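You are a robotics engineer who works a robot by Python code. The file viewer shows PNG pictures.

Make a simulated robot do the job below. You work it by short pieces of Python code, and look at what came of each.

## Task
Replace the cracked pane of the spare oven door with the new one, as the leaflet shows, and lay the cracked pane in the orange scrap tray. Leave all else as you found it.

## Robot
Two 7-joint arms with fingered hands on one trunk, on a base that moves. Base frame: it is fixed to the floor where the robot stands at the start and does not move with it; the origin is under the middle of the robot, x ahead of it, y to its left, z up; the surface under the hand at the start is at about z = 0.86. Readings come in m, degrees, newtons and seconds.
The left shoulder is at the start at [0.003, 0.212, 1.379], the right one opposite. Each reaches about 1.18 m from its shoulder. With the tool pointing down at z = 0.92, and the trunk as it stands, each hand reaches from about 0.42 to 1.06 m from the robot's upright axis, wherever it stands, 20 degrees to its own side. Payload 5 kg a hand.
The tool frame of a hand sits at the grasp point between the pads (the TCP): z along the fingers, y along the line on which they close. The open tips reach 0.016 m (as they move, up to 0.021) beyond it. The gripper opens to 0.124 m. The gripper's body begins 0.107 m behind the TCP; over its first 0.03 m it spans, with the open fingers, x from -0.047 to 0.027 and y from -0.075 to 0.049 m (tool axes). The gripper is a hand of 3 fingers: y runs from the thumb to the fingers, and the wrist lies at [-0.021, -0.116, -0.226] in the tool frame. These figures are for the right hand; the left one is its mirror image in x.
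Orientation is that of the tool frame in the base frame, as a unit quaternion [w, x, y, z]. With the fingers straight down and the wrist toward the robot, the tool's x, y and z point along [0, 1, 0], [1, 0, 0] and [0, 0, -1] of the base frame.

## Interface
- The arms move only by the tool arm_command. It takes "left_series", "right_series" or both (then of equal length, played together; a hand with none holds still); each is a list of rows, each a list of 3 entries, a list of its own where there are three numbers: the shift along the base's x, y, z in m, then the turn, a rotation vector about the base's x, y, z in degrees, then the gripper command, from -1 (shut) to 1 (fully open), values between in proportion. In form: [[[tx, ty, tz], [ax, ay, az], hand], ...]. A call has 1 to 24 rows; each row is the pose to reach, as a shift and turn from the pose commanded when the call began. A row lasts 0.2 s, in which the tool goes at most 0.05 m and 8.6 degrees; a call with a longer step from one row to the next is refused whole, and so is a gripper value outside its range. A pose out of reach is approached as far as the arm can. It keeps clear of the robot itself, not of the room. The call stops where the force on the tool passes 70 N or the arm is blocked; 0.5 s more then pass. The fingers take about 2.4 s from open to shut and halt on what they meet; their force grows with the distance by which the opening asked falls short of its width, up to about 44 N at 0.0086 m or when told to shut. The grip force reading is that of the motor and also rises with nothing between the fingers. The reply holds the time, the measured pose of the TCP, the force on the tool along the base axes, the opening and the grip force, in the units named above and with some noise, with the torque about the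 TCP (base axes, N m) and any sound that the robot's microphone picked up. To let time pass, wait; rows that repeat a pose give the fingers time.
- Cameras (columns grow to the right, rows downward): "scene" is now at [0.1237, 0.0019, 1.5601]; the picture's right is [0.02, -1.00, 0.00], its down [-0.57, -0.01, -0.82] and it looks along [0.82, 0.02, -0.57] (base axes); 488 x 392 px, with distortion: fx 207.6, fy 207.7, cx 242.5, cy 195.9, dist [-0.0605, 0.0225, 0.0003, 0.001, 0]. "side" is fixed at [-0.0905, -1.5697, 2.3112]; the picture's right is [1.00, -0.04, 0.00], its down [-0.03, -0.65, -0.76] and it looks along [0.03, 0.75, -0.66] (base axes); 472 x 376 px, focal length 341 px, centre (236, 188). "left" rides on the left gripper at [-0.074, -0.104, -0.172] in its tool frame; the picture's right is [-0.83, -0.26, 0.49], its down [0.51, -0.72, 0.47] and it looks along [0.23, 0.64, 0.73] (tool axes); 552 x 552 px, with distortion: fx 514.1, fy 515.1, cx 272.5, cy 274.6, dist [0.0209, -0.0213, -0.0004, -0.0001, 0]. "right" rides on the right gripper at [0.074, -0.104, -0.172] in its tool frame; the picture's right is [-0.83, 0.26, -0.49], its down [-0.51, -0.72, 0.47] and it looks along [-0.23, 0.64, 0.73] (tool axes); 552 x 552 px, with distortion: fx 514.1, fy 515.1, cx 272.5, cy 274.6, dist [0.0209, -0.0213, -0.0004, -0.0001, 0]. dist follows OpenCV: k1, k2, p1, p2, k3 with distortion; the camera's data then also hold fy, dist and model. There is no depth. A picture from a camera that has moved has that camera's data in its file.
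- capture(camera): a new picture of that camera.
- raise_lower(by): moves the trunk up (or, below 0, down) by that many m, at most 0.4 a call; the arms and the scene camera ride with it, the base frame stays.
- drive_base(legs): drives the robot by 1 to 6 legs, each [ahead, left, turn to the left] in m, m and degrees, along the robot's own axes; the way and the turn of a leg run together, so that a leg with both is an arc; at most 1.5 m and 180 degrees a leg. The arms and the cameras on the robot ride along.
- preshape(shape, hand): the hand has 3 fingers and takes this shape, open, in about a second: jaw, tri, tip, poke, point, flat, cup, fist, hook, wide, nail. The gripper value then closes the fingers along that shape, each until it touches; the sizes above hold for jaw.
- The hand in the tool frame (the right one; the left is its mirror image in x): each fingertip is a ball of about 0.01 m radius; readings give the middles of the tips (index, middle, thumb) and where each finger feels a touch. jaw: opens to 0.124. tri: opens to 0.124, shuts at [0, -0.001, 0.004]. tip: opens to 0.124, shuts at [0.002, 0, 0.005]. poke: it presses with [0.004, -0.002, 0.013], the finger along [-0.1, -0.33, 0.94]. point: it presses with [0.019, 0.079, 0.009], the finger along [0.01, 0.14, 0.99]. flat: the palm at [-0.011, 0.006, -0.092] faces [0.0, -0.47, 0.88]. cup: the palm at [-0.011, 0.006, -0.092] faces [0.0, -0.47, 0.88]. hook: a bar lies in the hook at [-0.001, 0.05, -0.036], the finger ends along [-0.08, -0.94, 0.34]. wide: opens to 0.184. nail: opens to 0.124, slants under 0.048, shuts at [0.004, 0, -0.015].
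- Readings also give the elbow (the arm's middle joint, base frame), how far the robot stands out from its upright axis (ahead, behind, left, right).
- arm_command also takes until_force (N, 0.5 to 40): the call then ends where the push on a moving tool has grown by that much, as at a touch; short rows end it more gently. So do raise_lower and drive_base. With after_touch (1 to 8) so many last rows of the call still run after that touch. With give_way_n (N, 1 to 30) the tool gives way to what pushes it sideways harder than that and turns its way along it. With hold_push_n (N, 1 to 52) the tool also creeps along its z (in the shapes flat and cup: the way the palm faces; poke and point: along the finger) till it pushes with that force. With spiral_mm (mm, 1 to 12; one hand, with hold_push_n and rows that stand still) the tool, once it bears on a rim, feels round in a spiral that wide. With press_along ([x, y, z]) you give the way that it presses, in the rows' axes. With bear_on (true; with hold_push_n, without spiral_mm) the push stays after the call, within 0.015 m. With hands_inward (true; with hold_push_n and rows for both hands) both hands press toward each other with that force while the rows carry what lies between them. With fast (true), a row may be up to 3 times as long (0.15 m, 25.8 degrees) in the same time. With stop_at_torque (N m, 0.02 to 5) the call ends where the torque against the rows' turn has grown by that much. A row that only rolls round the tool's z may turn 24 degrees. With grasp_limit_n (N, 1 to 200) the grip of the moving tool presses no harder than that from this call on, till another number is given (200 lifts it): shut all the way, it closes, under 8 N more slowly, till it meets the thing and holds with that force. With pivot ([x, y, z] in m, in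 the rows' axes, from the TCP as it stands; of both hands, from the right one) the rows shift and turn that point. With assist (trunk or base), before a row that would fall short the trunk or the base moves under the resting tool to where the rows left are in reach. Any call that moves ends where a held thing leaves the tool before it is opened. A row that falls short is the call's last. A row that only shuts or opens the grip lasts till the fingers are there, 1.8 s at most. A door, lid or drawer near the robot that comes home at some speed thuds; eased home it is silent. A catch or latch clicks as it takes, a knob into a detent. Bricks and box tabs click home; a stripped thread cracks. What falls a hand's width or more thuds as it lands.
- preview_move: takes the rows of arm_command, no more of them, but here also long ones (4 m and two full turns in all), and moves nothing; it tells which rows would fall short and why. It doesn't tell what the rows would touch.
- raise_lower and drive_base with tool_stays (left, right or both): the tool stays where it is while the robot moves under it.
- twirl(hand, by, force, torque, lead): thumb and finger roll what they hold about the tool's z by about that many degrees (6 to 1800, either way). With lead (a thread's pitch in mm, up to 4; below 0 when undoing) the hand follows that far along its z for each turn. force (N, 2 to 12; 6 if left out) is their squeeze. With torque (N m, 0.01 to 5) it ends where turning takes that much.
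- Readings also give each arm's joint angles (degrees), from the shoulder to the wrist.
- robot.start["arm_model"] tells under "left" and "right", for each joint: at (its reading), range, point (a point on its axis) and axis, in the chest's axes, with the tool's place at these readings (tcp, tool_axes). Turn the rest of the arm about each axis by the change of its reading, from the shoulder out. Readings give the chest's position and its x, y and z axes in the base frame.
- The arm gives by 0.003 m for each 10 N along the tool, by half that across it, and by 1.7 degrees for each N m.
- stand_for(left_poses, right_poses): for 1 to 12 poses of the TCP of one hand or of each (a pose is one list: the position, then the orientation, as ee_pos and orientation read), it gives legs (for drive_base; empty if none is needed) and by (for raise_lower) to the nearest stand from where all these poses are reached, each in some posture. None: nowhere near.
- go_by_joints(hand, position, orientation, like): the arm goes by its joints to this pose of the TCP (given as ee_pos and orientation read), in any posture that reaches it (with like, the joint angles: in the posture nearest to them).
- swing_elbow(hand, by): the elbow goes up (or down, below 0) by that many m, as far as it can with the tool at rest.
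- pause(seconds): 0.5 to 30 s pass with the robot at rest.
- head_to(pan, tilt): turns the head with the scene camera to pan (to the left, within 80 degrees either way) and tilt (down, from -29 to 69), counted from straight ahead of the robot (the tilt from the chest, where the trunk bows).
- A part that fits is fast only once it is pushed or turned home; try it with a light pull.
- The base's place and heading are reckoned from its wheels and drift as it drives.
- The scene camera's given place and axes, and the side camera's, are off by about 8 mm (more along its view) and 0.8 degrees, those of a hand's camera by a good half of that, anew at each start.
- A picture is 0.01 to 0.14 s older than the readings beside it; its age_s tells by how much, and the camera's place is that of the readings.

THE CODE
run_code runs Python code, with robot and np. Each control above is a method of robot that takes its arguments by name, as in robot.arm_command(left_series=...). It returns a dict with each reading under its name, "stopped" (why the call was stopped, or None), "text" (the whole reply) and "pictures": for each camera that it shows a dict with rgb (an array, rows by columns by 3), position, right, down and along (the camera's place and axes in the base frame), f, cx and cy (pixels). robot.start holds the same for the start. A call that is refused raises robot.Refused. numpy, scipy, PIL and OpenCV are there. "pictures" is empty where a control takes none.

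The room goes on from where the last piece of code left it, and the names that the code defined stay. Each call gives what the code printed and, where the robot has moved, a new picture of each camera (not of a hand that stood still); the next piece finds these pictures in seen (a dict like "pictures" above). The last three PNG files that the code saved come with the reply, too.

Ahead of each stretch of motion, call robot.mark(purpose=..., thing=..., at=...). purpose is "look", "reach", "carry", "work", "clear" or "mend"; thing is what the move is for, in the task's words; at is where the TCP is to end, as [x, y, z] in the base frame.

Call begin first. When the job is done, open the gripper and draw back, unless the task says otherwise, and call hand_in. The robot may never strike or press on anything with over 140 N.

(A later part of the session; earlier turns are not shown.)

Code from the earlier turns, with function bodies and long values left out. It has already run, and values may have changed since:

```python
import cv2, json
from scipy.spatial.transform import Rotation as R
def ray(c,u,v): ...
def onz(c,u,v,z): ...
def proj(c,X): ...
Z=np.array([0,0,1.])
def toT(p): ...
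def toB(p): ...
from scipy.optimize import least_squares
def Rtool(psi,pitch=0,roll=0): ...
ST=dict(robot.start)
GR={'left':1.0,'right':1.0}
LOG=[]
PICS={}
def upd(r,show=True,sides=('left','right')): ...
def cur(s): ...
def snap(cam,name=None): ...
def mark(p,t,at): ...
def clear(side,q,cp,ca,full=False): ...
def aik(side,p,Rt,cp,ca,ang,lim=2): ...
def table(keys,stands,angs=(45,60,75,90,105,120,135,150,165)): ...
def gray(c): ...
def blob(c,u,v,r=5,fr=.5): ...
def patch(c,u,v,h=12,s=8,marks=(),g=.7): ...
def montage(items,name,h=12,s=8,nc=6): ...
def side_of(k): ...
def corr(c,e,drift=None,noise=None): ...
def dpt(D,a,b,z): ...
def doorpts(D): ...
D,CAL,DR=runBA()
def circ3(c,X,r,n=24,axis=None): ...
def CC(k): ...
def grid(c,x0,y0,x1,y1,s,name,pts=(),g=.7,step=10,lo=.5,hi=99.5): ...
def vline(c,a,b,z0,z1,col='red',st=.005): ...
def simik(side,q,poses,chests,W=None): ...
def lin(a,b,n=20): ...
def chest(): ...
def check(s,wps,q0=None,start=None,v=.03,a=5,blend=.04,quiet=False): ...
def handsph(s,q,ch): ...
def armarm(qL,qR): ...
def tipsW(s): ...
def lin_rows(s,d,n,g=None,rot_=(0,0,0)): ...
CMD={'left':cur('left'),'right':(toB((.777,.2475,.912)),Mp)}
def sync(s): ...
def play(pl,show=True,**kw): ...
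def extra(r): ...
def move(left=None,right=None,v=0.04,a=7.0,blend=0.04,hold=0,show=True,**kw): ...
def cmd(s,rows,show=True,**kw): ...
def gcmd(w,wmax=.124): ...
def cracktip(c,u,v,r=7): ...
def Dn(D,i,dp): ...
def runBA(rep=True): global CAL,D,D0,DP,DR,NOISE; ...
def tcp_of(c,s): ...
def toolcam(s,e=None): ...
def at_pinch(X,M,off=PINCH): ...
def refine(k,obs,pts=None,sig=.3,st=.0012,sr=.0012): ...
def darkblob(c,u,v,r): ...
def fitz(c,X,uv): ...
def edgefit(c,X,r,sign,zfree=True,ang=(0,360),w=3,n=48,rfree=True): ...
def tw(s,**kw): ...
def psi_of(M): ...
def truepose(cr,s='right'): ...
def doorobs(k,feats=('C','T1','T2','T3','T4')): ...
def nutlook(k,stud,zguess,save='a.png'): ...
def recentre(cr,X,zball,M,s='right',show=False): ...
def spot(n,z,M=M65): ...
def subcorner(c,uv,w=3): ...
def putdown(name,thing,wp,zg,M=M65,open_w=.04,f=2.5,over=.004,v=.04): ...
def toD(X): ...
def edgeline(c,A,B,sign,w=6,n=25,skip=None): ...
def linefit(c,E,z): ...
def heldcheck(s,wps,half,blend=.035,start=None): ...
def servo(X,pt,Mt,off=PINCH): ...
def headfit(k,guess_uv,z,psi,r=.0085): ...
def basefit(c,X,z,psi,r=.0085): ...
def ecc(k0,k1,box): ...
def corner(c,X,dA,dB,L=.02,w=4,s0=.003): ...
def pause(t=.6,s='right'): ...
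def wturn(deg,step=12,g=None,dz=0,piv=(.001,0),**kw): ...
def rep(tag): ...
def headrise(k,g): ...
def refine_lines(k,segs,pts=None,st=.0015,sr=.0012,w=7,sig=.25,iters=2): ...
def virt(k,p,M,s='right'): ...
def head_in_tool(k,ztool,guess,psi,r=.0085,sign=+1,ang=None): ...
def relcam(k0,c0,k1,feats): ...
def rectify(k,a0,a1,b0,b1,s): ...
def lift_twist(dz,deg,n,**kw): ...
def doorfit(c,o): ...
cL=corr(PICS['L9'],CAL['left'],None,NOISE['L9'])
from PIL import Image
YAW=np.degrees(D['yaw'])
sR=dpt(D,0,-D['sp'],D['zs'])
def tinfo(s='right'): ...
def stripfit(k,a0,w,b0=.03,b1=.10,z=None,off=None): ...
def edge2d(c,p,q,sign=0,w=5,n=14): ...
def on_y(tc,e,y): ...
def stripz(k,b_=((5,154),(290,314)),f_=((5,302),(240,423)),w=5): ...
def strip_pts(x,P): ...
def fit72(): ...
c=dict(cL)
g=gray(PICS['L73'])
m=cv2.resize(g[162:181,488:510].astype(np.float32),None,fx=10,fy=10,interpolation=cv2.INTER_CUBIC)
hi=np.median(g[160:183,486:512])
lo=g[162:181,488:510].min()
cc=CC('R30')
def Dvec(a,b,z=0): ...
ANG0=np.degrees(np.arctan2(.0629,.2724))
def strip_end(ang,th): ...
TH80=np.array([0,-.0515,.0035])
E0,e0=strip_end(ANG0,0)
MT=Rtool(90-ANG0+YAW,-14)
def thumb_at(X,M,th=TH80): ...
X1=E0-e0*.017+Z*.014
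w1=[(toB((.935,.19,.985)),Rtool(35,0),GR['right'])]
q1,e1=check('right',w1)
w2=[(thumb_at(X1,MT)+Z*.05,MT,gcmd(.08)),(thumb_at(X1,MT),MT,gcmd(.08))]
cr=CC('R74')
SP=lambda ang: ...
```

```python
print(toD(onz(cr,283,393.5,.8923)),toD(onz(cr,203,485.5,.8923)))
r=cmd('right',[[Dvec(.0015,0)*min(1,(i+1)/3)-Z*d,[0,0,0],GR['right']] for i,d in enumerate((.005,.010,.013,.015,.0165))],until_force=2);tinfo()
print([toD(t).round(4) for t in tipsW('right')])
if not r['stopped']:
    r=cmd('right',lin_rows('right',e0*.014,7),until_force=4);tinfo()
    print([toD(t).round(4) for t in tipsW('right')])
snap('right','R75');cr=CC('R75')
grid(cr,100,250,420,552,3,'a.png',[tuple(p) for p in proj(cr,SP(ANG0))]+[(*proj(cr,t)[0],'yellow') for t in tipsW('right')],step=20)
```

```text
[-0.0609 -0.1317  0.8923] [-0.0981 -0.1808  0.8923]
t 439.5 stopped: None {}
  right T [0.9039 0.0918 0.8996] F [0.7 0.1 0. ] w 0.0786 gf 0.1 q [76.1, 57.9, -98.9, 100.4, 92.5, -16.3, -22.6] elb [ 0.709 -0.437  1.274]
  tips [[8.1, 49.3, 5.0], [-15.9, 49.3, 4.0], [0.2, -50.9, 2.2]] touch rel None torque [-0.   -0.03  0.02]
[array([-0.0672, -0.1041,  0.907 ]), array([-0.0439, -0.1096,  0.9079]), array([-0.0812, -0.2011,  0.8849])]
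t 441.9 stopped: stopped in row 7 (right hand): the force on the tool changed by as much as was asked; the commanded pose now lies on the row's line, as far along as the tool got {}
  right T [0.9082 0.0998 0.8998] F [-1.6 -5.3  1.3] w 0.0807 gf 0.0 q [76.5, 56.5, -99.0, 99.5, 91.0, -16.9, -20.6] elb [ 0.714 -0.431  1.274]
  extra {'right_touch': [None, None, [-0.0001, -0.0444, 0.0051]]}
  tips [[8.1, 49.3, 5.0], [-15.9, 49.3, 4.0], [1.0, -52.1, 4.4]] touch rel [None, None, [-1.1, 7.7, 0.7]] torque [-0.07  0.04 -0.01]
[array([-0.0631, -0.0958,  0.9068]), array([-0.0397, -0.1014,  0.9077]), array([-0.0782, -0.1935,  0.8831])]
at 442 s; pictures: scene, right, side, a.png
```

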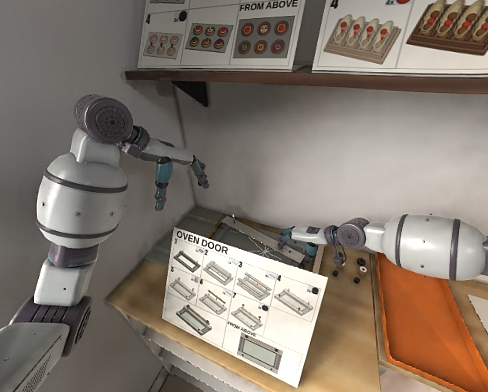

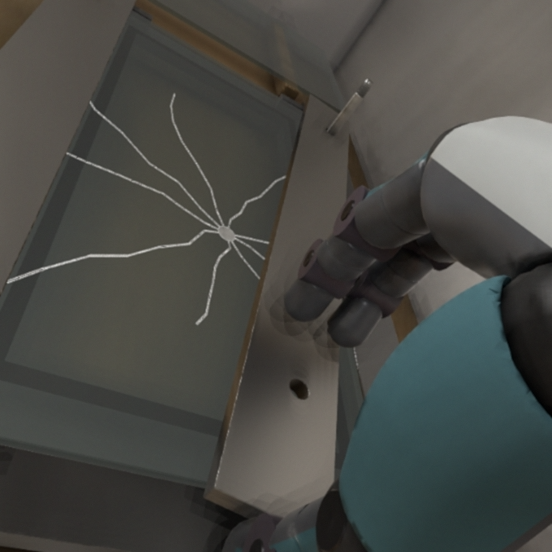

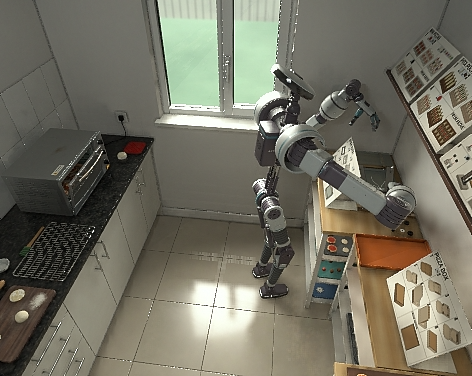

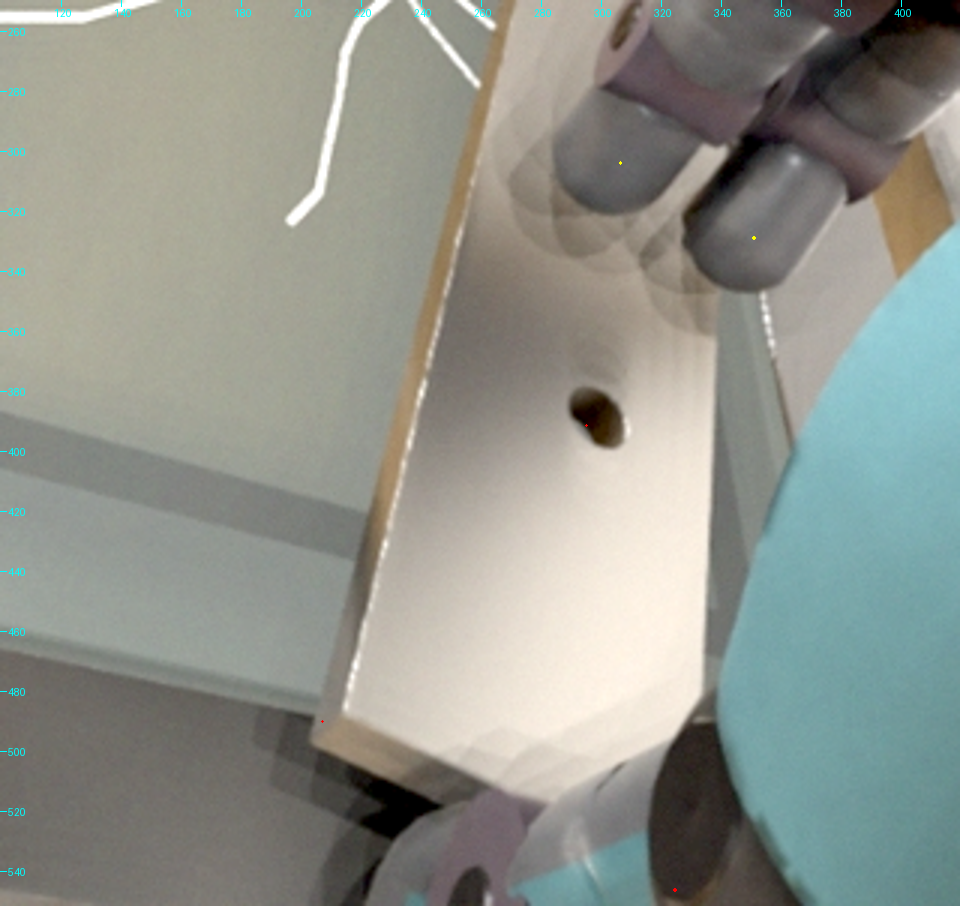

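```python
ths=[.4,1.2,2.4,3.6,4.8,6,7.2,8.4,9.5,10.4,11.0]
rows=[[strip_end(ANG0,t)[0]-E0,[0,0,0],GR['right']] for t in ths]
P75=cur('right')
r=cmd('right',rows,hold_push_n=4.5,press_along=[float(x) for x in e0]);tinfo()
print(toD(cur('right')[0])-toD(P75[0]),toD(strip_end(ANG0,11)[0])-toD(E0))
snap('right','R76');snap('left','L76')
c=dict(cL);c['rgb']=PICS['L76']['rgb'];grid(c,225,60,552,400,3,'b.png',step=50)
```

```text
t 444.6 stopped: None {}
  right T [0.9103 0.1028 0.974 ] F [-1.2 -2.9 -0.3] w 0.077 gf 0.0 q [80.8, 59.4, -96.1, 104.5, 89.1, -22.8, -15.2] elb [ 0.709 -0.445  1.301]
  extra {'right_touch': [None, None, [0.0003, -0.0412, 0.0067]]}
  tips [[8.1, 49.3, 5.0], [-15.9, 49.3, 4.0], [0.6, -48.8, 3.1]] touch rel [None, None, [-0.3, 7.6, 3.6]] torque [-0.03  0.05  0.  ]
[0.002  0.0031 0.0742] [0.0011 0.0046 0.0744]
at 445 s; pictures: scene, right, side, b.png
```

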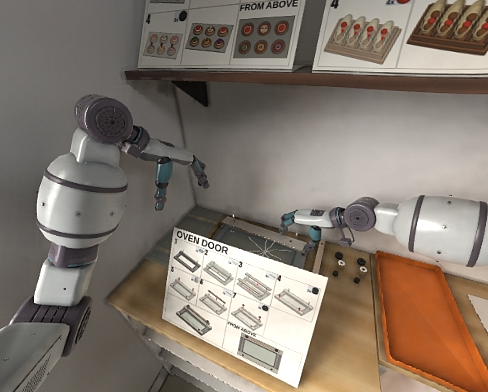

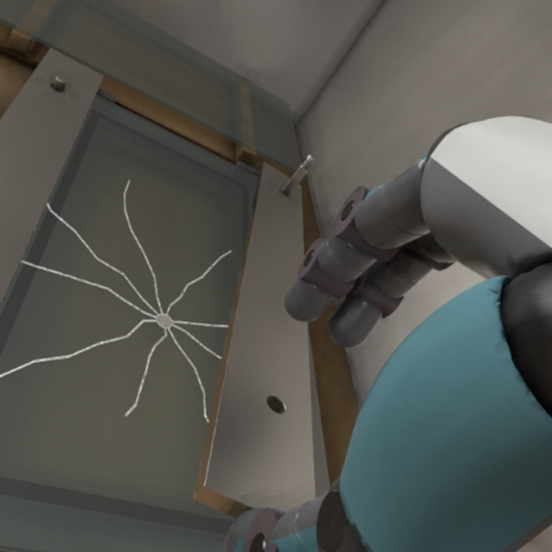

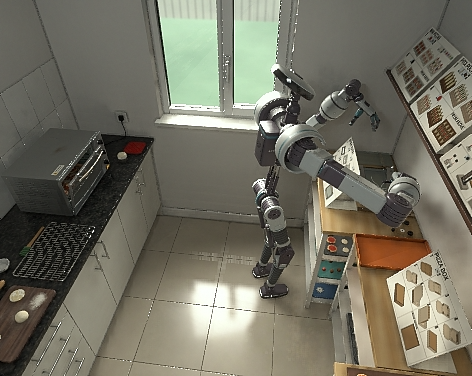

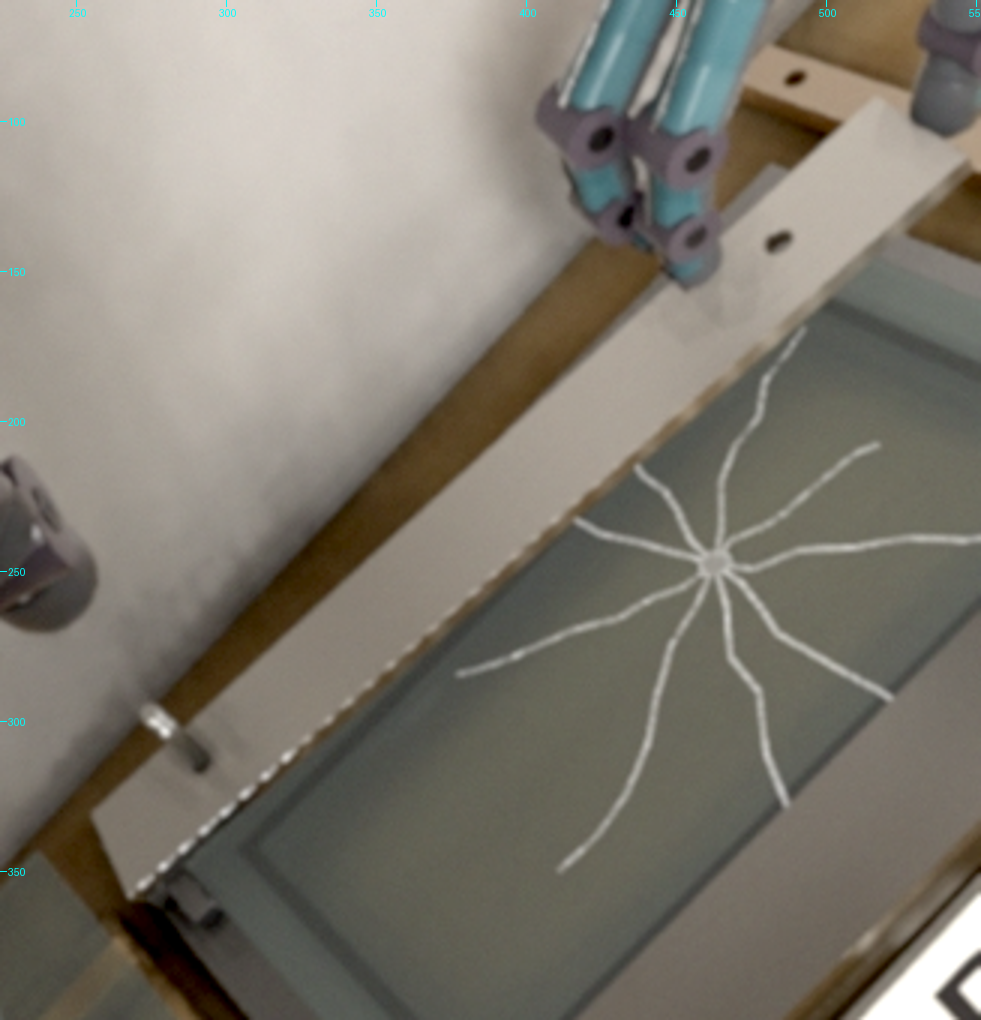

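```python
def sframe(x):
    "x: hole-L point (a,b,z of top face), swing, tilt, twist in degrees -> origin, axes in door coordinates (lateral, toward left, normal)"
    Rm=R.from_euler('ZXY',[-x[3],-x[4],x[5]],degrees=True).as_matrix();return np.array(x[:3]),Rm
def sp_(x,P):
    o,Rm=sframe(x);return [dpt(D,*(o+Rm@np.array(p))) for p in P]
SPT={'hR':(0,-.28,0),'hL':(0,0,0),'rR':(.019,-.335,0),'fR':(-.026,-.335,0),'rL':(.019,.055,0),'fL':(-.026,.055,0)}
def sfit(obs,x0,pri=True):
    def f(x):
        r=[]
        for cam,o,sg in obs:
            r+=list(((proj(cam,sp_(x,[SPT[n] for n in o]))-np.array(list(o.values())))/sg).ravel())
        if pri: r+=[x[0]/.001,(x[1]-.14)/.001]
        return r
    s=least_squares(f,x0,x_scale=[.001]*3+[.2]*3);return s.x,np.abs(s.fun).max()
cr=CC('R76')
x,er=sfit([(c,{'hR':(483.8,139.8),'rR':(517,91.8),'fR':(547,113.7),'rL':(254.7,331),'fL':(267.5,358)},.6),(cr,{'hR':(276,404.3),'fR':(205,486)},3)],[0,.14,.903,13,11,0])
print(x.round(4),er)
print({n:toD(p).round(4) for n,p in zip(SPT,sp_(x,list(SPT.values())))})
p,M=cur('right');K=p+M@np.array(LOG[-1]['right_touch'][2]);o,Rm=sframe(x);print('contact in strip frame',(Rm.T@(toD(K)-o)).round(4))
grid(cr,160,440,330,552,7,'a.png',[tuple(q) for q in proj(cr,sp_(x,[SPT['fR'],(-.026,-.335,-.007)]))]+[(*proj(cr,K)[0],'cyan')],step=20)
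```

```text
[ 0.0008  0.142   0.8979 12.9732 10.5323 -0.7483] 2.409346866353772
{'hR': array([-0.061 , -0.1263,  0.949 ]), 'hL': array([0.0008, 0.142 , 0.8979]), 'rR': array([-0.0546, -0.1832,  0.9593]), 'fR': array([-0.0985, -0.1732,  0.9588]), 'rL': array([0.0315, 0.1905, 0.888 ]), 'fL': array([-0.0124,  0.2005,  0.8875])}
contact in strip frame [ 0.0003 -0.3354 -0.0016]
at 445 s; pictures: a.png
```

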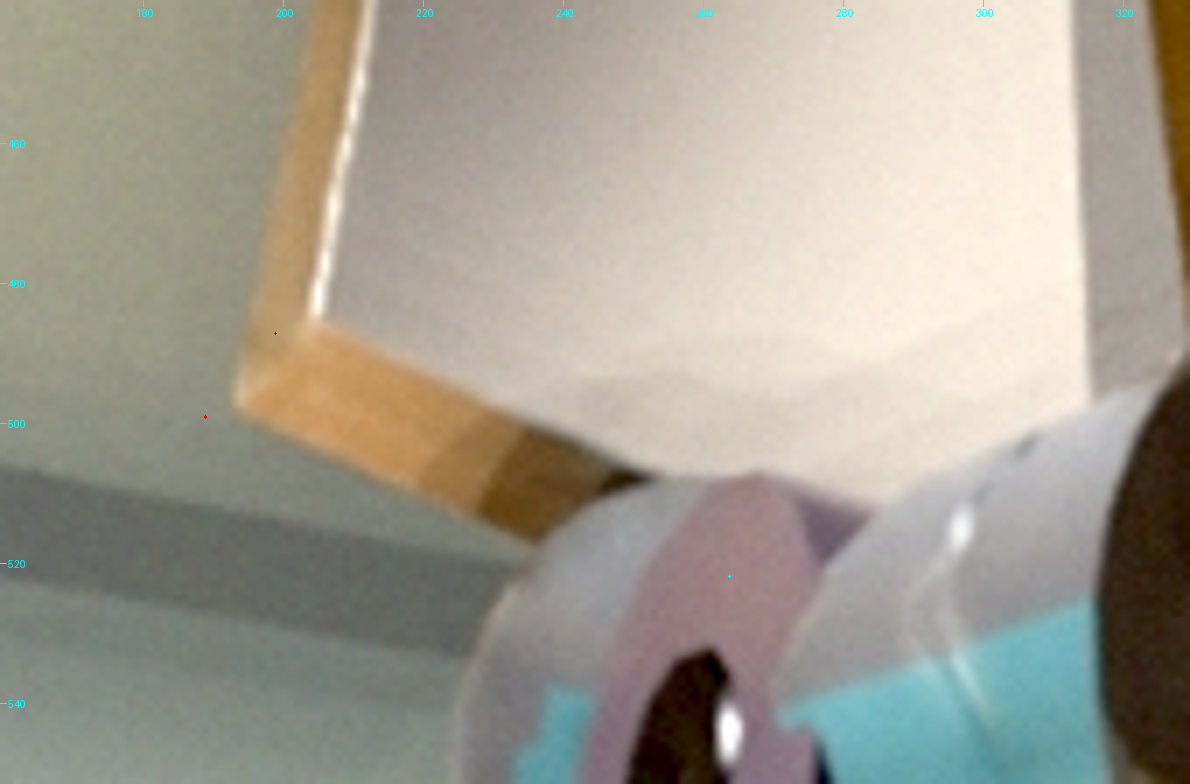

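```python
nrm=Dvec(*Rm[:,1]);up_=Dvec(*Rm[:,2])
for uv in((232,498.5),(250,507),(225,512),(235,517)):
    o_,r_=ray(cr,*uv);X=o_+r_*((K-o_)@nrm)/(r_@nrm);print(uv,round((X-K)@up_*1000,1),toD(X).round(4))
def f(y):
    x=[y[0],y[1],.8923+.055*np.sin(np.radians(y[3])),y[2],y[3],0]
    o={'hR':(483.8,139.8),'rR':(517,91.8),'fR':(547,113.7),'rL':(254.7,331),'fL':(267.5,358)}
    return np.r_[((proj(c,sp_(x,[SPT[n] for n in o]))-np.array(list(o.values())))/.6).ravel(),y[0]/.001,(y[1]-.141)/.001]
s=least_squares(f,[0,.141,13,11],x_scale=[.001,.001,.2,.2]);print(s.x.round(4),s.fun.round(1),'underside at the right stud',.885+(.335/np.cos(np.radians(s.x[3])))*np.sin(np.radians(s.x[3])))
```

```text
(232, 498.5) 3.8 [-0.0873 -0.1758  0.9611]
(250, 507) 3.7 [-0.0805 -0.1773  0.9611]
(225, 512) -3.4 [-0.0862 -0.1774  0.9541]
(235, 517) -3.6 [-0.0822 -0.1783  0.9539]
[-0.0011  0.1412 11.9062  8.9784] [ 1.2  1.1 -1.3  1.6  0.7 -2.5 -0.9 -1.1 -0.5  0.1 -1.1  0.2] underside at the right stud 0.9379292120235498
at 445 s; pictures: none, as the robot has not moved
```

```python
Ecur=strip_end(ANG0,11)[0];p0,M0_=CMD['right'];Kt=np.array(LOG[-1]['right_touch'][2])
def sw_rows(path,ref,ang0,frac=.55):
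    rows=[]
    for an,th in path:
        rv=Z*(ang0-an)*frac;Rv=R.from_rotvec(rv,degrees=True).as_matrix();k=M0_@Kt
        rows.append([strip_end(an,th)[0]-ref+k-Rv@k,rv,GR['right']])
    return rows
rows=sw_rows([(12.5,11.5),(11.3,12),(9.5,12.2),(7.5,12.2),(6,12.2)],Ecur,ANG0)
r=cmd('right',rows,hold_push_n=4.5,press_along=[float(x) for x in strip_end(9.5,12)[1]]);tinfo()
snap('right','R77');snap('left','L77')
c=dict(cL);c['rgb']=PICS['L77']['rgb'];grid(c,380,20,552,220,5,'b.png',[tuple(proj(c,sR)[0])],step=20)
cr=CC('R77');grid(cr,150,330,420,552,4,'a.png',[tuple(proj(cr,sR)[0])],step=20)
```

```text
t 447.7 stopped: None {}
  right T [0.9477 0.1047 0.9812] F [-0.1 -0.3 -0.3] w 0.0769 gf 0.0 q [78.0, 57.1, -90.0, 96.9, 105.6, -28.5, -34.9] elb [ 0.715 -0.432  1.286]
  tips [[8.1, 49.3, 5.0], [-15.9, 49.3, 4.0], [0.4, -50.4, 3.2]] touch rel None torque [0.   0.   0.01]
at 448 s; pictures: scene, right, side, b.png, a.png
```

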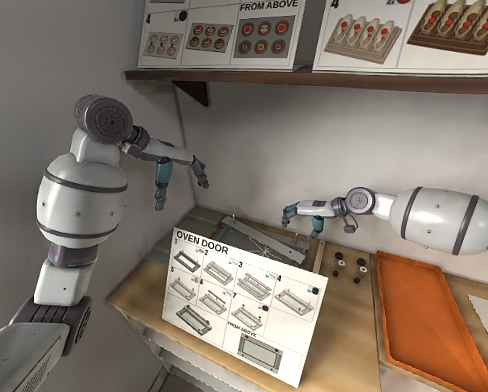

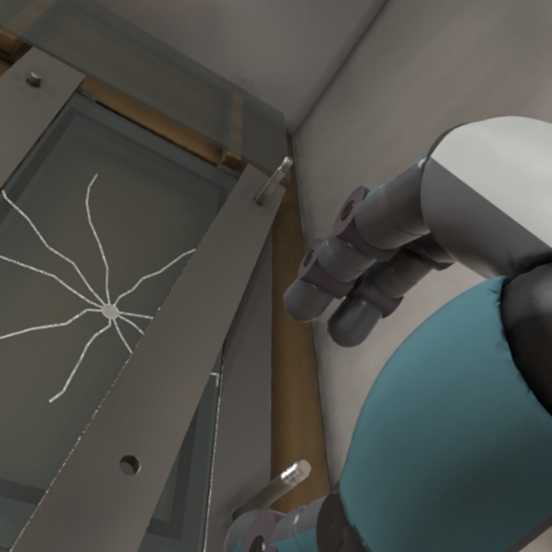

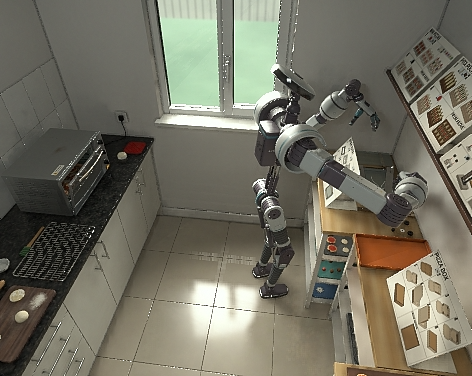

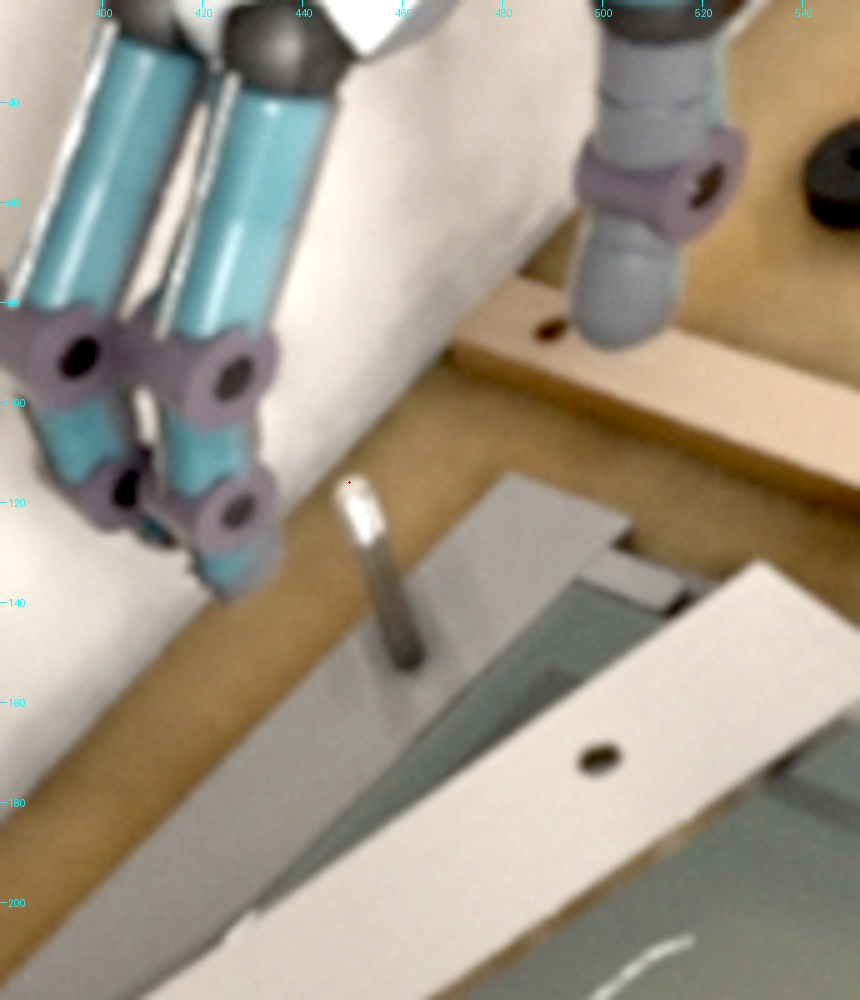

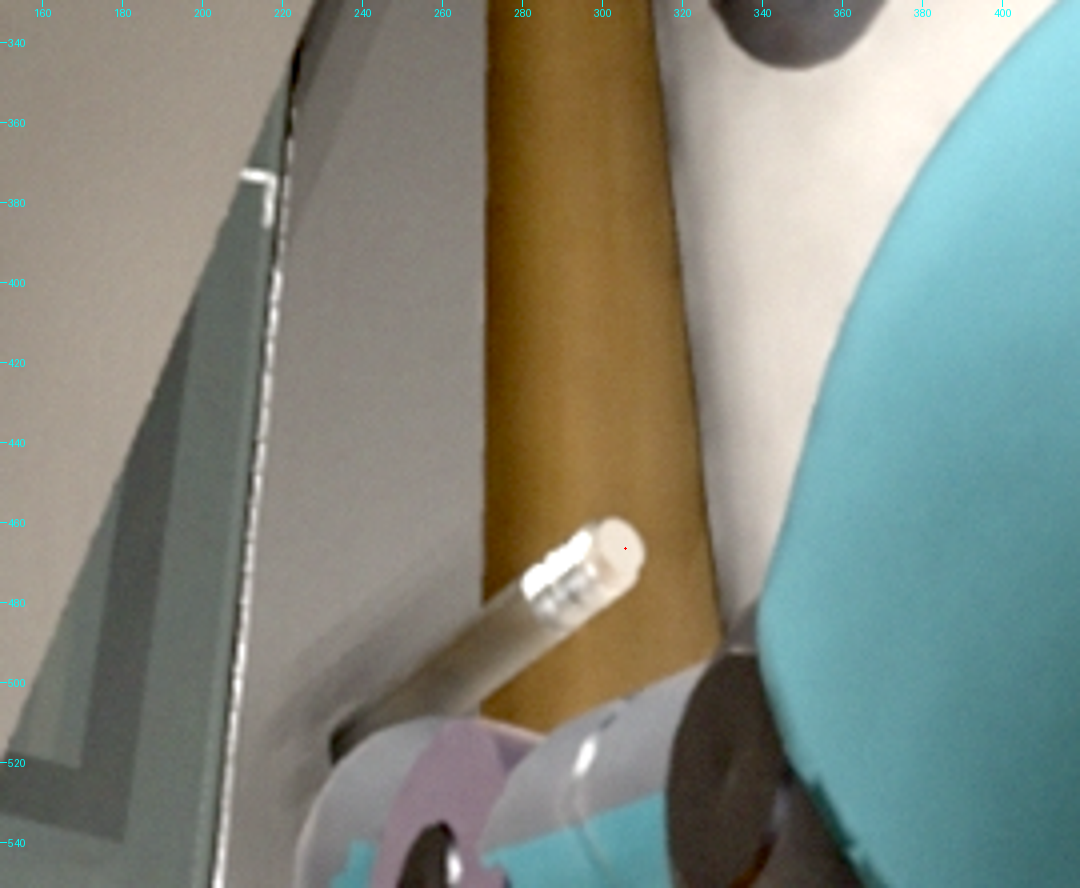

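```python
c=dict(cL);c['rgb']=PICS['L77']['rgb']
grid(c,235,280,325,380,10,'a.png',step=10)
print(toD(onz(c,499.4,171.3,.8923)),toD(onz(c,531.3,131.5,.8923)))
o=doorobs('L77',('C','T1','T3'));print(o,{n:proj(c,doorpts(D)[n])[0].round(1) for n in o})
def spt(l,w,z,ang=ANG0,o=(0,.141)):
    s_,c_=np.sin(np.radians(ang)),np.cos(np.radians(ang));return dpt(D,o[0]+l*s_+w*c_,o[1]+l*c_-w*s_,z)
PSL=-ANG0+YAW
keys={'endL p8':('right',tuple(toT(spt(.035,-.0036,.878))),(PSL,8)),'endL up':('right',tuple(toT(spt(.05,0,.955))),(PSL,8)),'endL up roll':('right',tuple(toT(spt(.05,0,.955))),(PSL,8,8)),'inner':('right',tuple(toT(spt(-.045,-.0036,.878))),(PSL,0)),
'mid':('right',tuple(toT(spt(-.125,0,.925))),(PSL,0,10))}
table(keys,[(.23,.019,12)],angs=(45,60,75,90,105,120,135))
for k,(s_,pt,ps) in keys.items():
    qs=[q for q in aik('right',toB(pt),Rtool(*ps),*chest(),90) if q[5]<0 and q[0]>0]
    if qs: print(k,qs[0].round(),clear('right',qs[0],*chest(),full=True),armarm(ST['left_joint angles'],qs[0]))
```

```text
[-0.0637 -0.1326  0.8923] [-0.057  -0.1906  0.8923]
{'C': (np.float64(463.33035714285717), np.float64(247.40178571428572)), 'T1': (411.11004732934293, 349.4747581808427), 'T3': (517.502608009074, 207.55194225579328)} {'C': array([462.8, 246.5]), 'T1': array([410.8, 349.4]), 'T3': array([517.4, 206.7])}
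stand 0.23 0.019 12 (45, 60, 75, 90, 105, 120, 135)
  endL p8   -0.045 -0.019 -0.002 -0.002 -0.002 -0.002 -0.002
  endL up   -0.017 -0.009 -0.009 -0.009 -0.009 -0.009 -0.009
  endL up roll -0.039 -0.006 -0.006 -0.006 -0.006 -0.006 -0.006
  inner     -0.018 -0.000  0.027  0.030  0.030  0.030  0.030
  mid       -0.004  0.009  0.035  0.050  0.050  0.023 -0.002
endL p8 [ 81.  -1. -97.  46.  53. -74.  94.] {'leaf': (0.058, 'upper'), 'rear': (-0.002, 'palm'), 'left': (0.106, 'cam'), 'shelf': (0.187, 'upper')} (0.021, 'finger', 'fore')
endL up [ 85.  -1. -95.  48.  55. -78.  92.] {'leaf': (0.098, 'fore'), 'rear': (-0.009, 'palm'), 'left': (0.093, 'cam'), 'shelf': (0.147, 'upper')} (0.002, 'finger', 'fore')
endL up roll [ 85.   5. -95.  57.  53. -74. 100.] {'leaf': (0.101, 'fore'), 'rear': (-0.006, 'palm'), 'left': (0.117, 'cam'), 'shelf': (0.142, 'upper')} (0.015, 'finger', 'wrist')
inner [ 79.  11. -98.  69.  41. -81. 105.] {'leaf': (0.055, 'fore'), 'rear': (0.03, 'palm'), 'left': (0.177, 'cam'), 'shelf': (0.183, 'upper')} (0.058, 'finger', 'fore')
mid [ 81.  27. -97.  91.  36. -80. 115.] {'leaf': (0.063, 'wrist'), 'rear': (0.05, 'palm'), 'left': (0.286, 'cam'), 'shelf': (0.16, 'upper')} (0.091, 'finger', 'wrist')
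at 448 s; pictures: a.png
```

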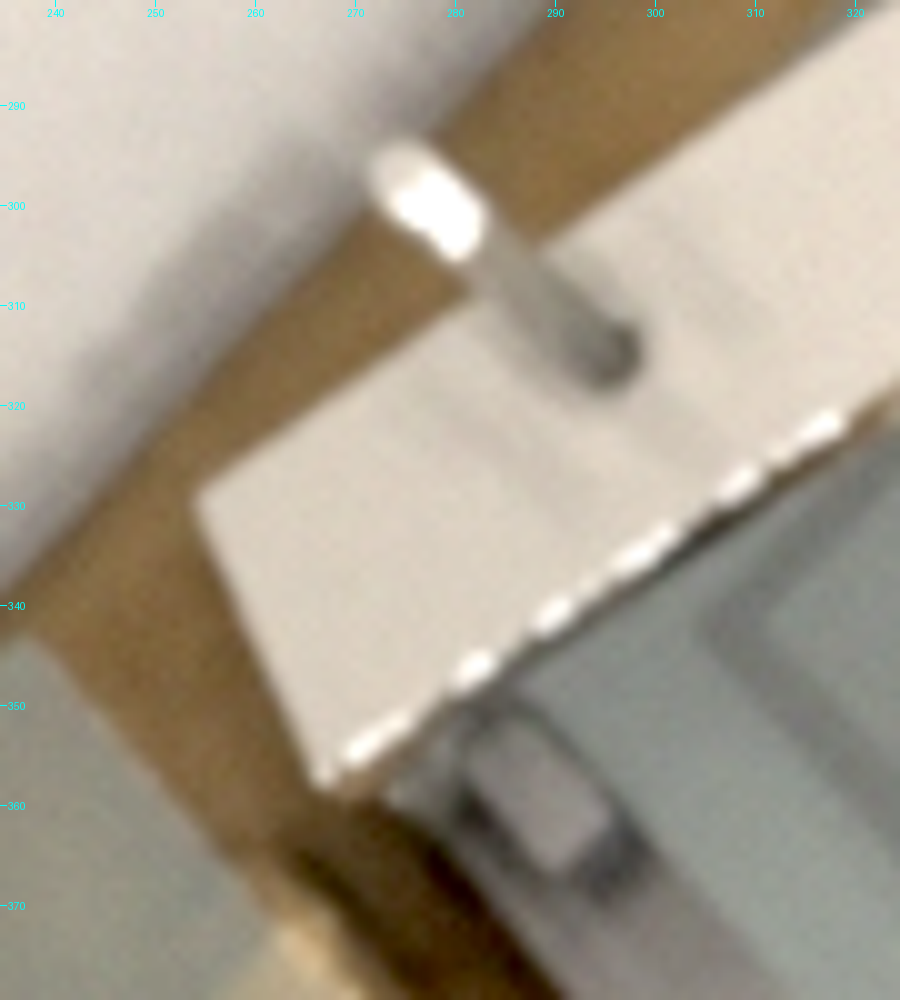

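```python
ANG0=13.1;E0,e0=strip_end(ANG0,0)
pT=toB((.9032,.0912,.8990))
mark('mend','rear strip',pT)
move(right=[(pT+Z*.04-e0*.003,MT,GR['right']),(pT+Z*.004,MT,GR['right'])],v=.03,blend=.02,show=False)
r=cmd('right',lin_rows('right',-Z*.0045,2),until_force=2,show=False)
print(r['stopped'],[toD(t).round(4) for t in tipsW('right')])
r=cmd('right',lin_rows('right',e0*.018,8),until_force=8);tinfo()
print([toD(t).round(4) for t in tipsW('right')])
snap('right','R78')
def face_contact(k,uvs,ang,th):
    cr=CC(k);p,M=cur('right');K=p+M@np.array(LOG[-1]['right_touch'][2]);_,Rm=sframe([0,0,0,ang,th,0]);nrm=Dvec(*Rm[:,1]);up_=Dvec(*Rm[:,2]);out=[]
    for uv in uvs:
        o_,r_=ray(cr,*uv);X=o_+r_*((K-o_)@nrm)/(r_@nrm);out.append(round((X-K)@up_*1000,1))
    return out
grid(CC('R78'),160,440,330,552,7,'a.png',step=20)
```

```text
None [array([-0.0678, -0.1068,  0.9049]), array([-0.0444, -0.1124,  0.9059]), array([-0.0822, -0.2034,  0.8833])]
t 452.9 stopped: None {}
  right T [0.9064 0.1052 0.8985] F [-1.1 -7.2  2.4] w 0.0821 gf 0.0 q [75.2, 56.3, -97.4, 99.7, 87.1, -17.7, -17.2] elb [ 0.71  -0.428  1.269]
  extra {'right_touch': [None, None, [-0.0002, -0.0478, 0.0061]]}
  tips [[8.1, 49.3, 5.0], [-15.9, 49.3, 4.0], [0.4, -55.4, 3.4]] touch rel [None, None, [-0.6, 7.6, 2.7]] torque [-0.16  0.03  0.01]
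[array([-0.0648, -0.0905,  0.9053]), array([-0.0415, -0.0962,  0.9063]), array([-0.0805, -0.1917,  0.8821])]
at 453 s; pictures: scene, right, side, a.png
```

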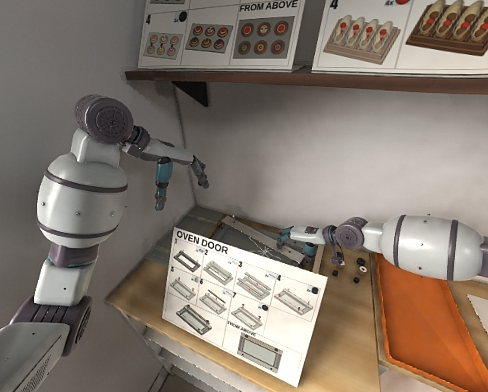

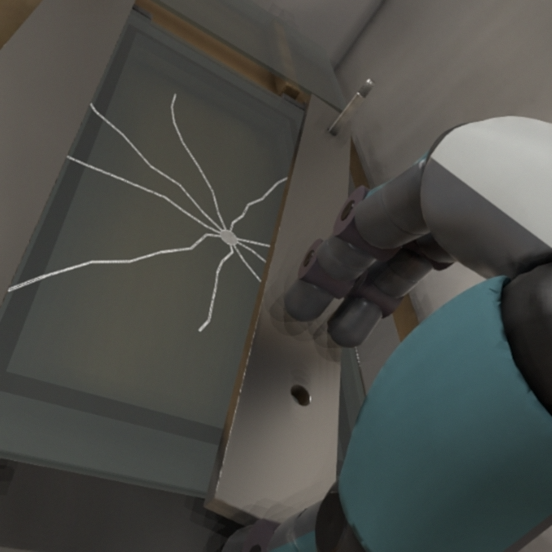

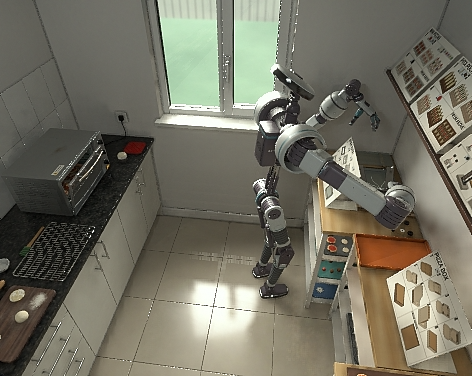

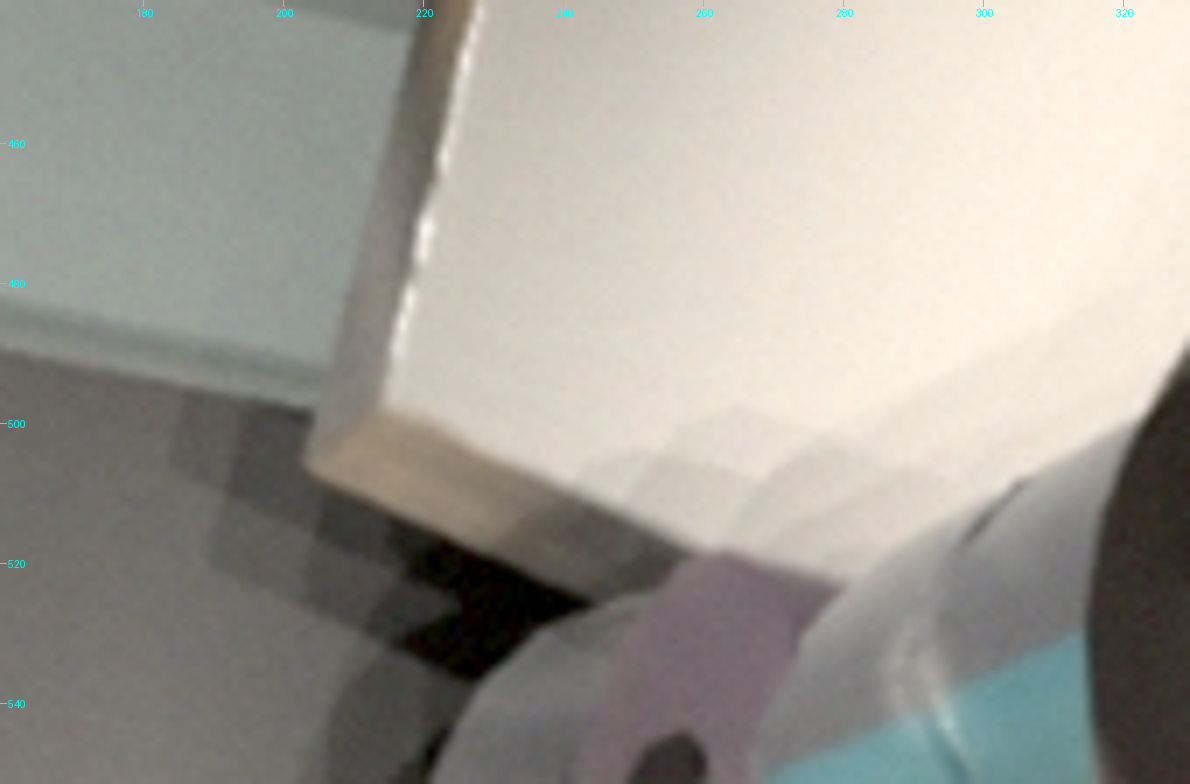

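```python
print(face_contact('R78',((236,507),(256,517.5),(225,517),(240,524)),ANG0,0))
p,M=cur('right');K=p+M@np.array(LOG[-1]['right_touch'][2]);print(toD(K))
cr=CC('R78')
print([toD(onz(cr,*uv,z)).round(4) for uv,z in(((236,507),.8923),((256,517.5),.8923),((225,517),.885),((240,524),.885),((214,497.5),.8923),((203,505.5),.885))])
print(toD(p+M@np.array(ST['right_fingertips'][2])))
```

```text
[np.float64(11.4), np.float64(10.8), np.float64(3.3), np.float64(3.3)]
[-0.0781 -0.184   0.8813]
[array([-0.0905, -0.1809,  0.8923]), array([-0.0832, -0.1829,  0.8923]), array([-0.0905, -0.1814,  0.885 ]), array([-0.0849, -0.1827,  0.885 ]), array([-0.0984, -0.1793,  0.8923]), array([-0.0985, -0.1791,  0.885 ])]
[-0.0805 -0.1917  0.8821]
at 453 s; pictures: none, as the robot has not moved
```

```python
ths=[.3,1.0,2.0,3.2,4.4,5.6,6.8,8.0,9.1,10.1,10.9,11.4]
rows=[[strip_end(ANG0,t)[0]-E0,[0,0,0],GR['right']] for t in ths]
P78=cur('right')
r=cmd('right',rows,hold_push_n=8.5,press_along=[float(x) for x in e0],bear_on=True);tinfo()
print(toD(cur('right')[0])-toD(P78[0]),toD(strip_end(ANG0,11.4)[0])-toD(E0))
snap('right','R79');snap('left','L79')
grid(CC('R79'),160,440,330,552,7,'a.png',step=20)
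print(r['text'][-700:])
```

```text
t 455.8 stopped: None {}
  right T [0.9061 0.1056 0.9738] F [-1.9 -7.6 -0.4] w 0.0779 gf 0.0 q [79.3, 59.1, -94.3, 104.8, 86.1, -23.8, -12.5] elb [ 0.707 -0.444  1.296]
  extra {'right_still pressing with': 8.5, 'right_touch': [None, None, [0.0004, -0.0405, 0.0069]]}
  tips [[8.1, 49.3, 5.0], [-15.9, 49.3, 4.0], [-0.2, -48.7, 3.5]] touch rel [None, None, [0.6, 8.2, 3.4]] torque [-0.08 -0.01 -0.01]
[-0.0003  0.0004  0.0753] [0.0012 0.005  0.0771]
08, 0.0, -0.01]
right_grip_width: 0.0779
right_gripper_force: 0.0
right_shape: jaw
right_fingertips: [[0.0081, 0.0493, 0.005], [-0.0159, 0.0493, 0.004], [-0.0002, -0.0487, 0.0035]]
right_touch: [-, -, [0.0004, -0.0405, 0.0069]]
right_joint angles: [79.3, 59.1, -94.3, 104.8, 86.1, -23.8, -12.5]
right_elbow: [0.6193, -0.5601, 1.2957]
right joints allow a turn about the tool's z of: [0.0, 0.0]
trunk travel left (down, up): [-0.564, 0.0]
robot x, y, heading: [0.2297, -0.0214, 12.0]
stands out: [0.723, 0.26, 0.499, 0.688]
chest position: [0.2171, -0.0305, 1.3814]
chest axes: [[0.972, 0.2063, -0.1121], [-0.2075, 0.9782, 0.0006], [0.1098, 0.0227, 0.9937]]
head pan, tilt: [1.1, 34.8]
stops so far: 2
at 456 s; pictures: scene, right, side, a.png
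```

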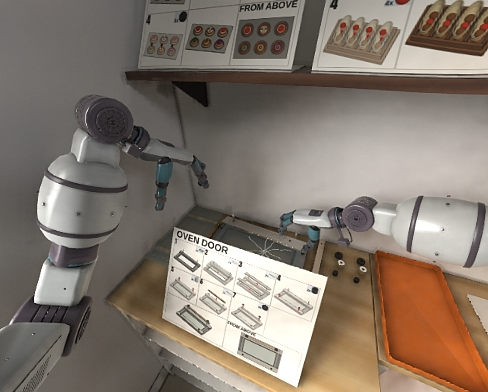

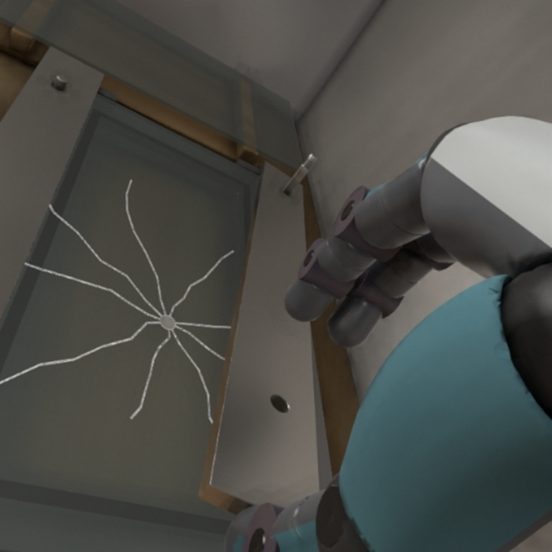

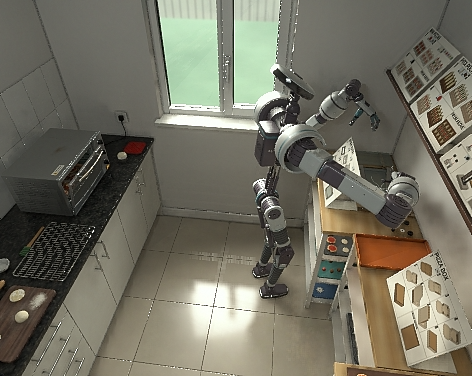

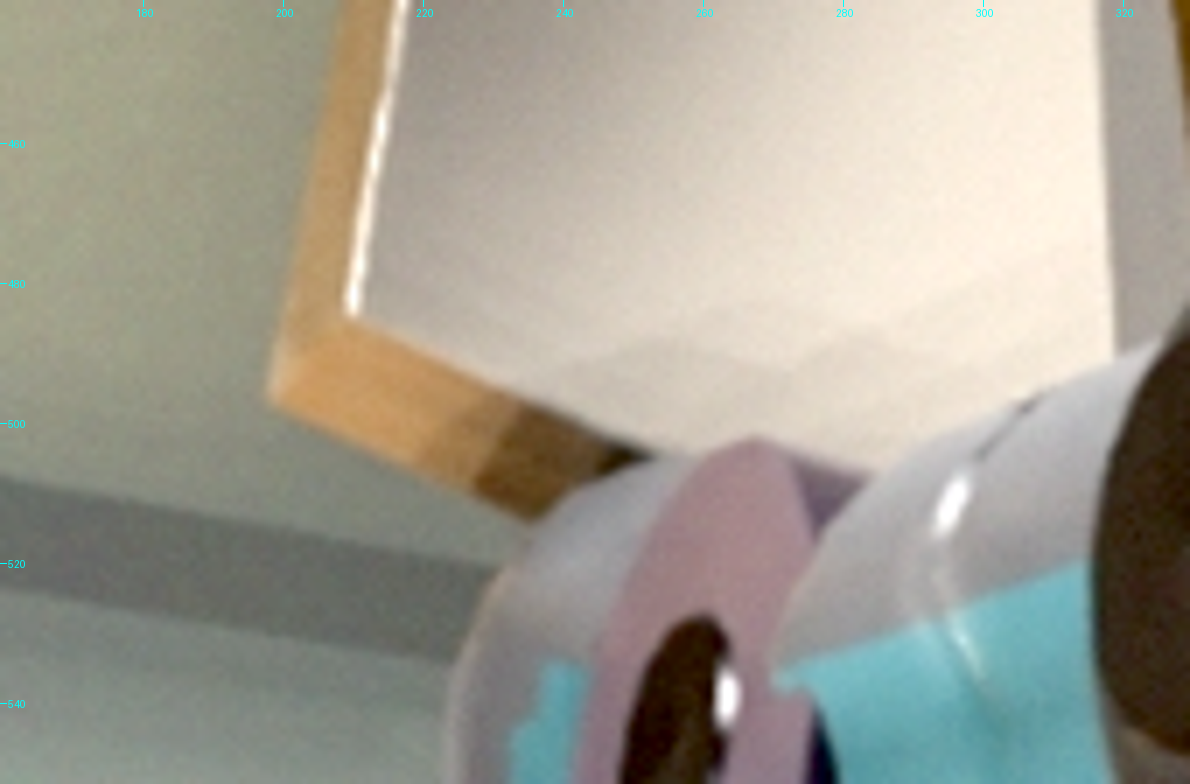

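```python
print(face_contact('R79',((234,495.5),(250,503.5),(225,509),(234,513.5)),ANG0,11))
p,M=cur('right');K=p+M@np.array(LOG[-1]['right_touch'][2]);print('K',toD(K),'ball',toD(p+M@np.array(ST['right_fingertips'][2])))
cr=CC('R79');o=doorobs('R79');crr,xx,er=refine('R79',o);print(o.keys(),xx,er)
c=dict(cL);c['rgb']=PICS['L79']['rgb'];grid(c,440,60,552,170,8,'b.png',step=10)
ims=[]
for k in('R75','R76','R78','R79'):
    grid(PICS[k],180,462,320,552,5,'t.png',step=20);ims.append(np.array(Image.open('t.png')))
Image.fromarray(np.vstack([np.hstack(ims[:2]),np.hstack(ims[2:])])).save('a.png')
```

```text
[np.float64(2.4), np.float64(2.2), np.float64(-5.1), np.float64(-5.2)]
K [-0.0773 -0.1764  0.9574] ball [-0.0787 -0.1851  0.9588]
dict_keys(['C', 'T1', 'T2', 'T3', 'T4']) [-0.0024 -0.0008  0.0028 -0.0025  0.001  -0.0001] 1.3275838576449814
at 456 s; pictures: b.png, t.png, a.png
```

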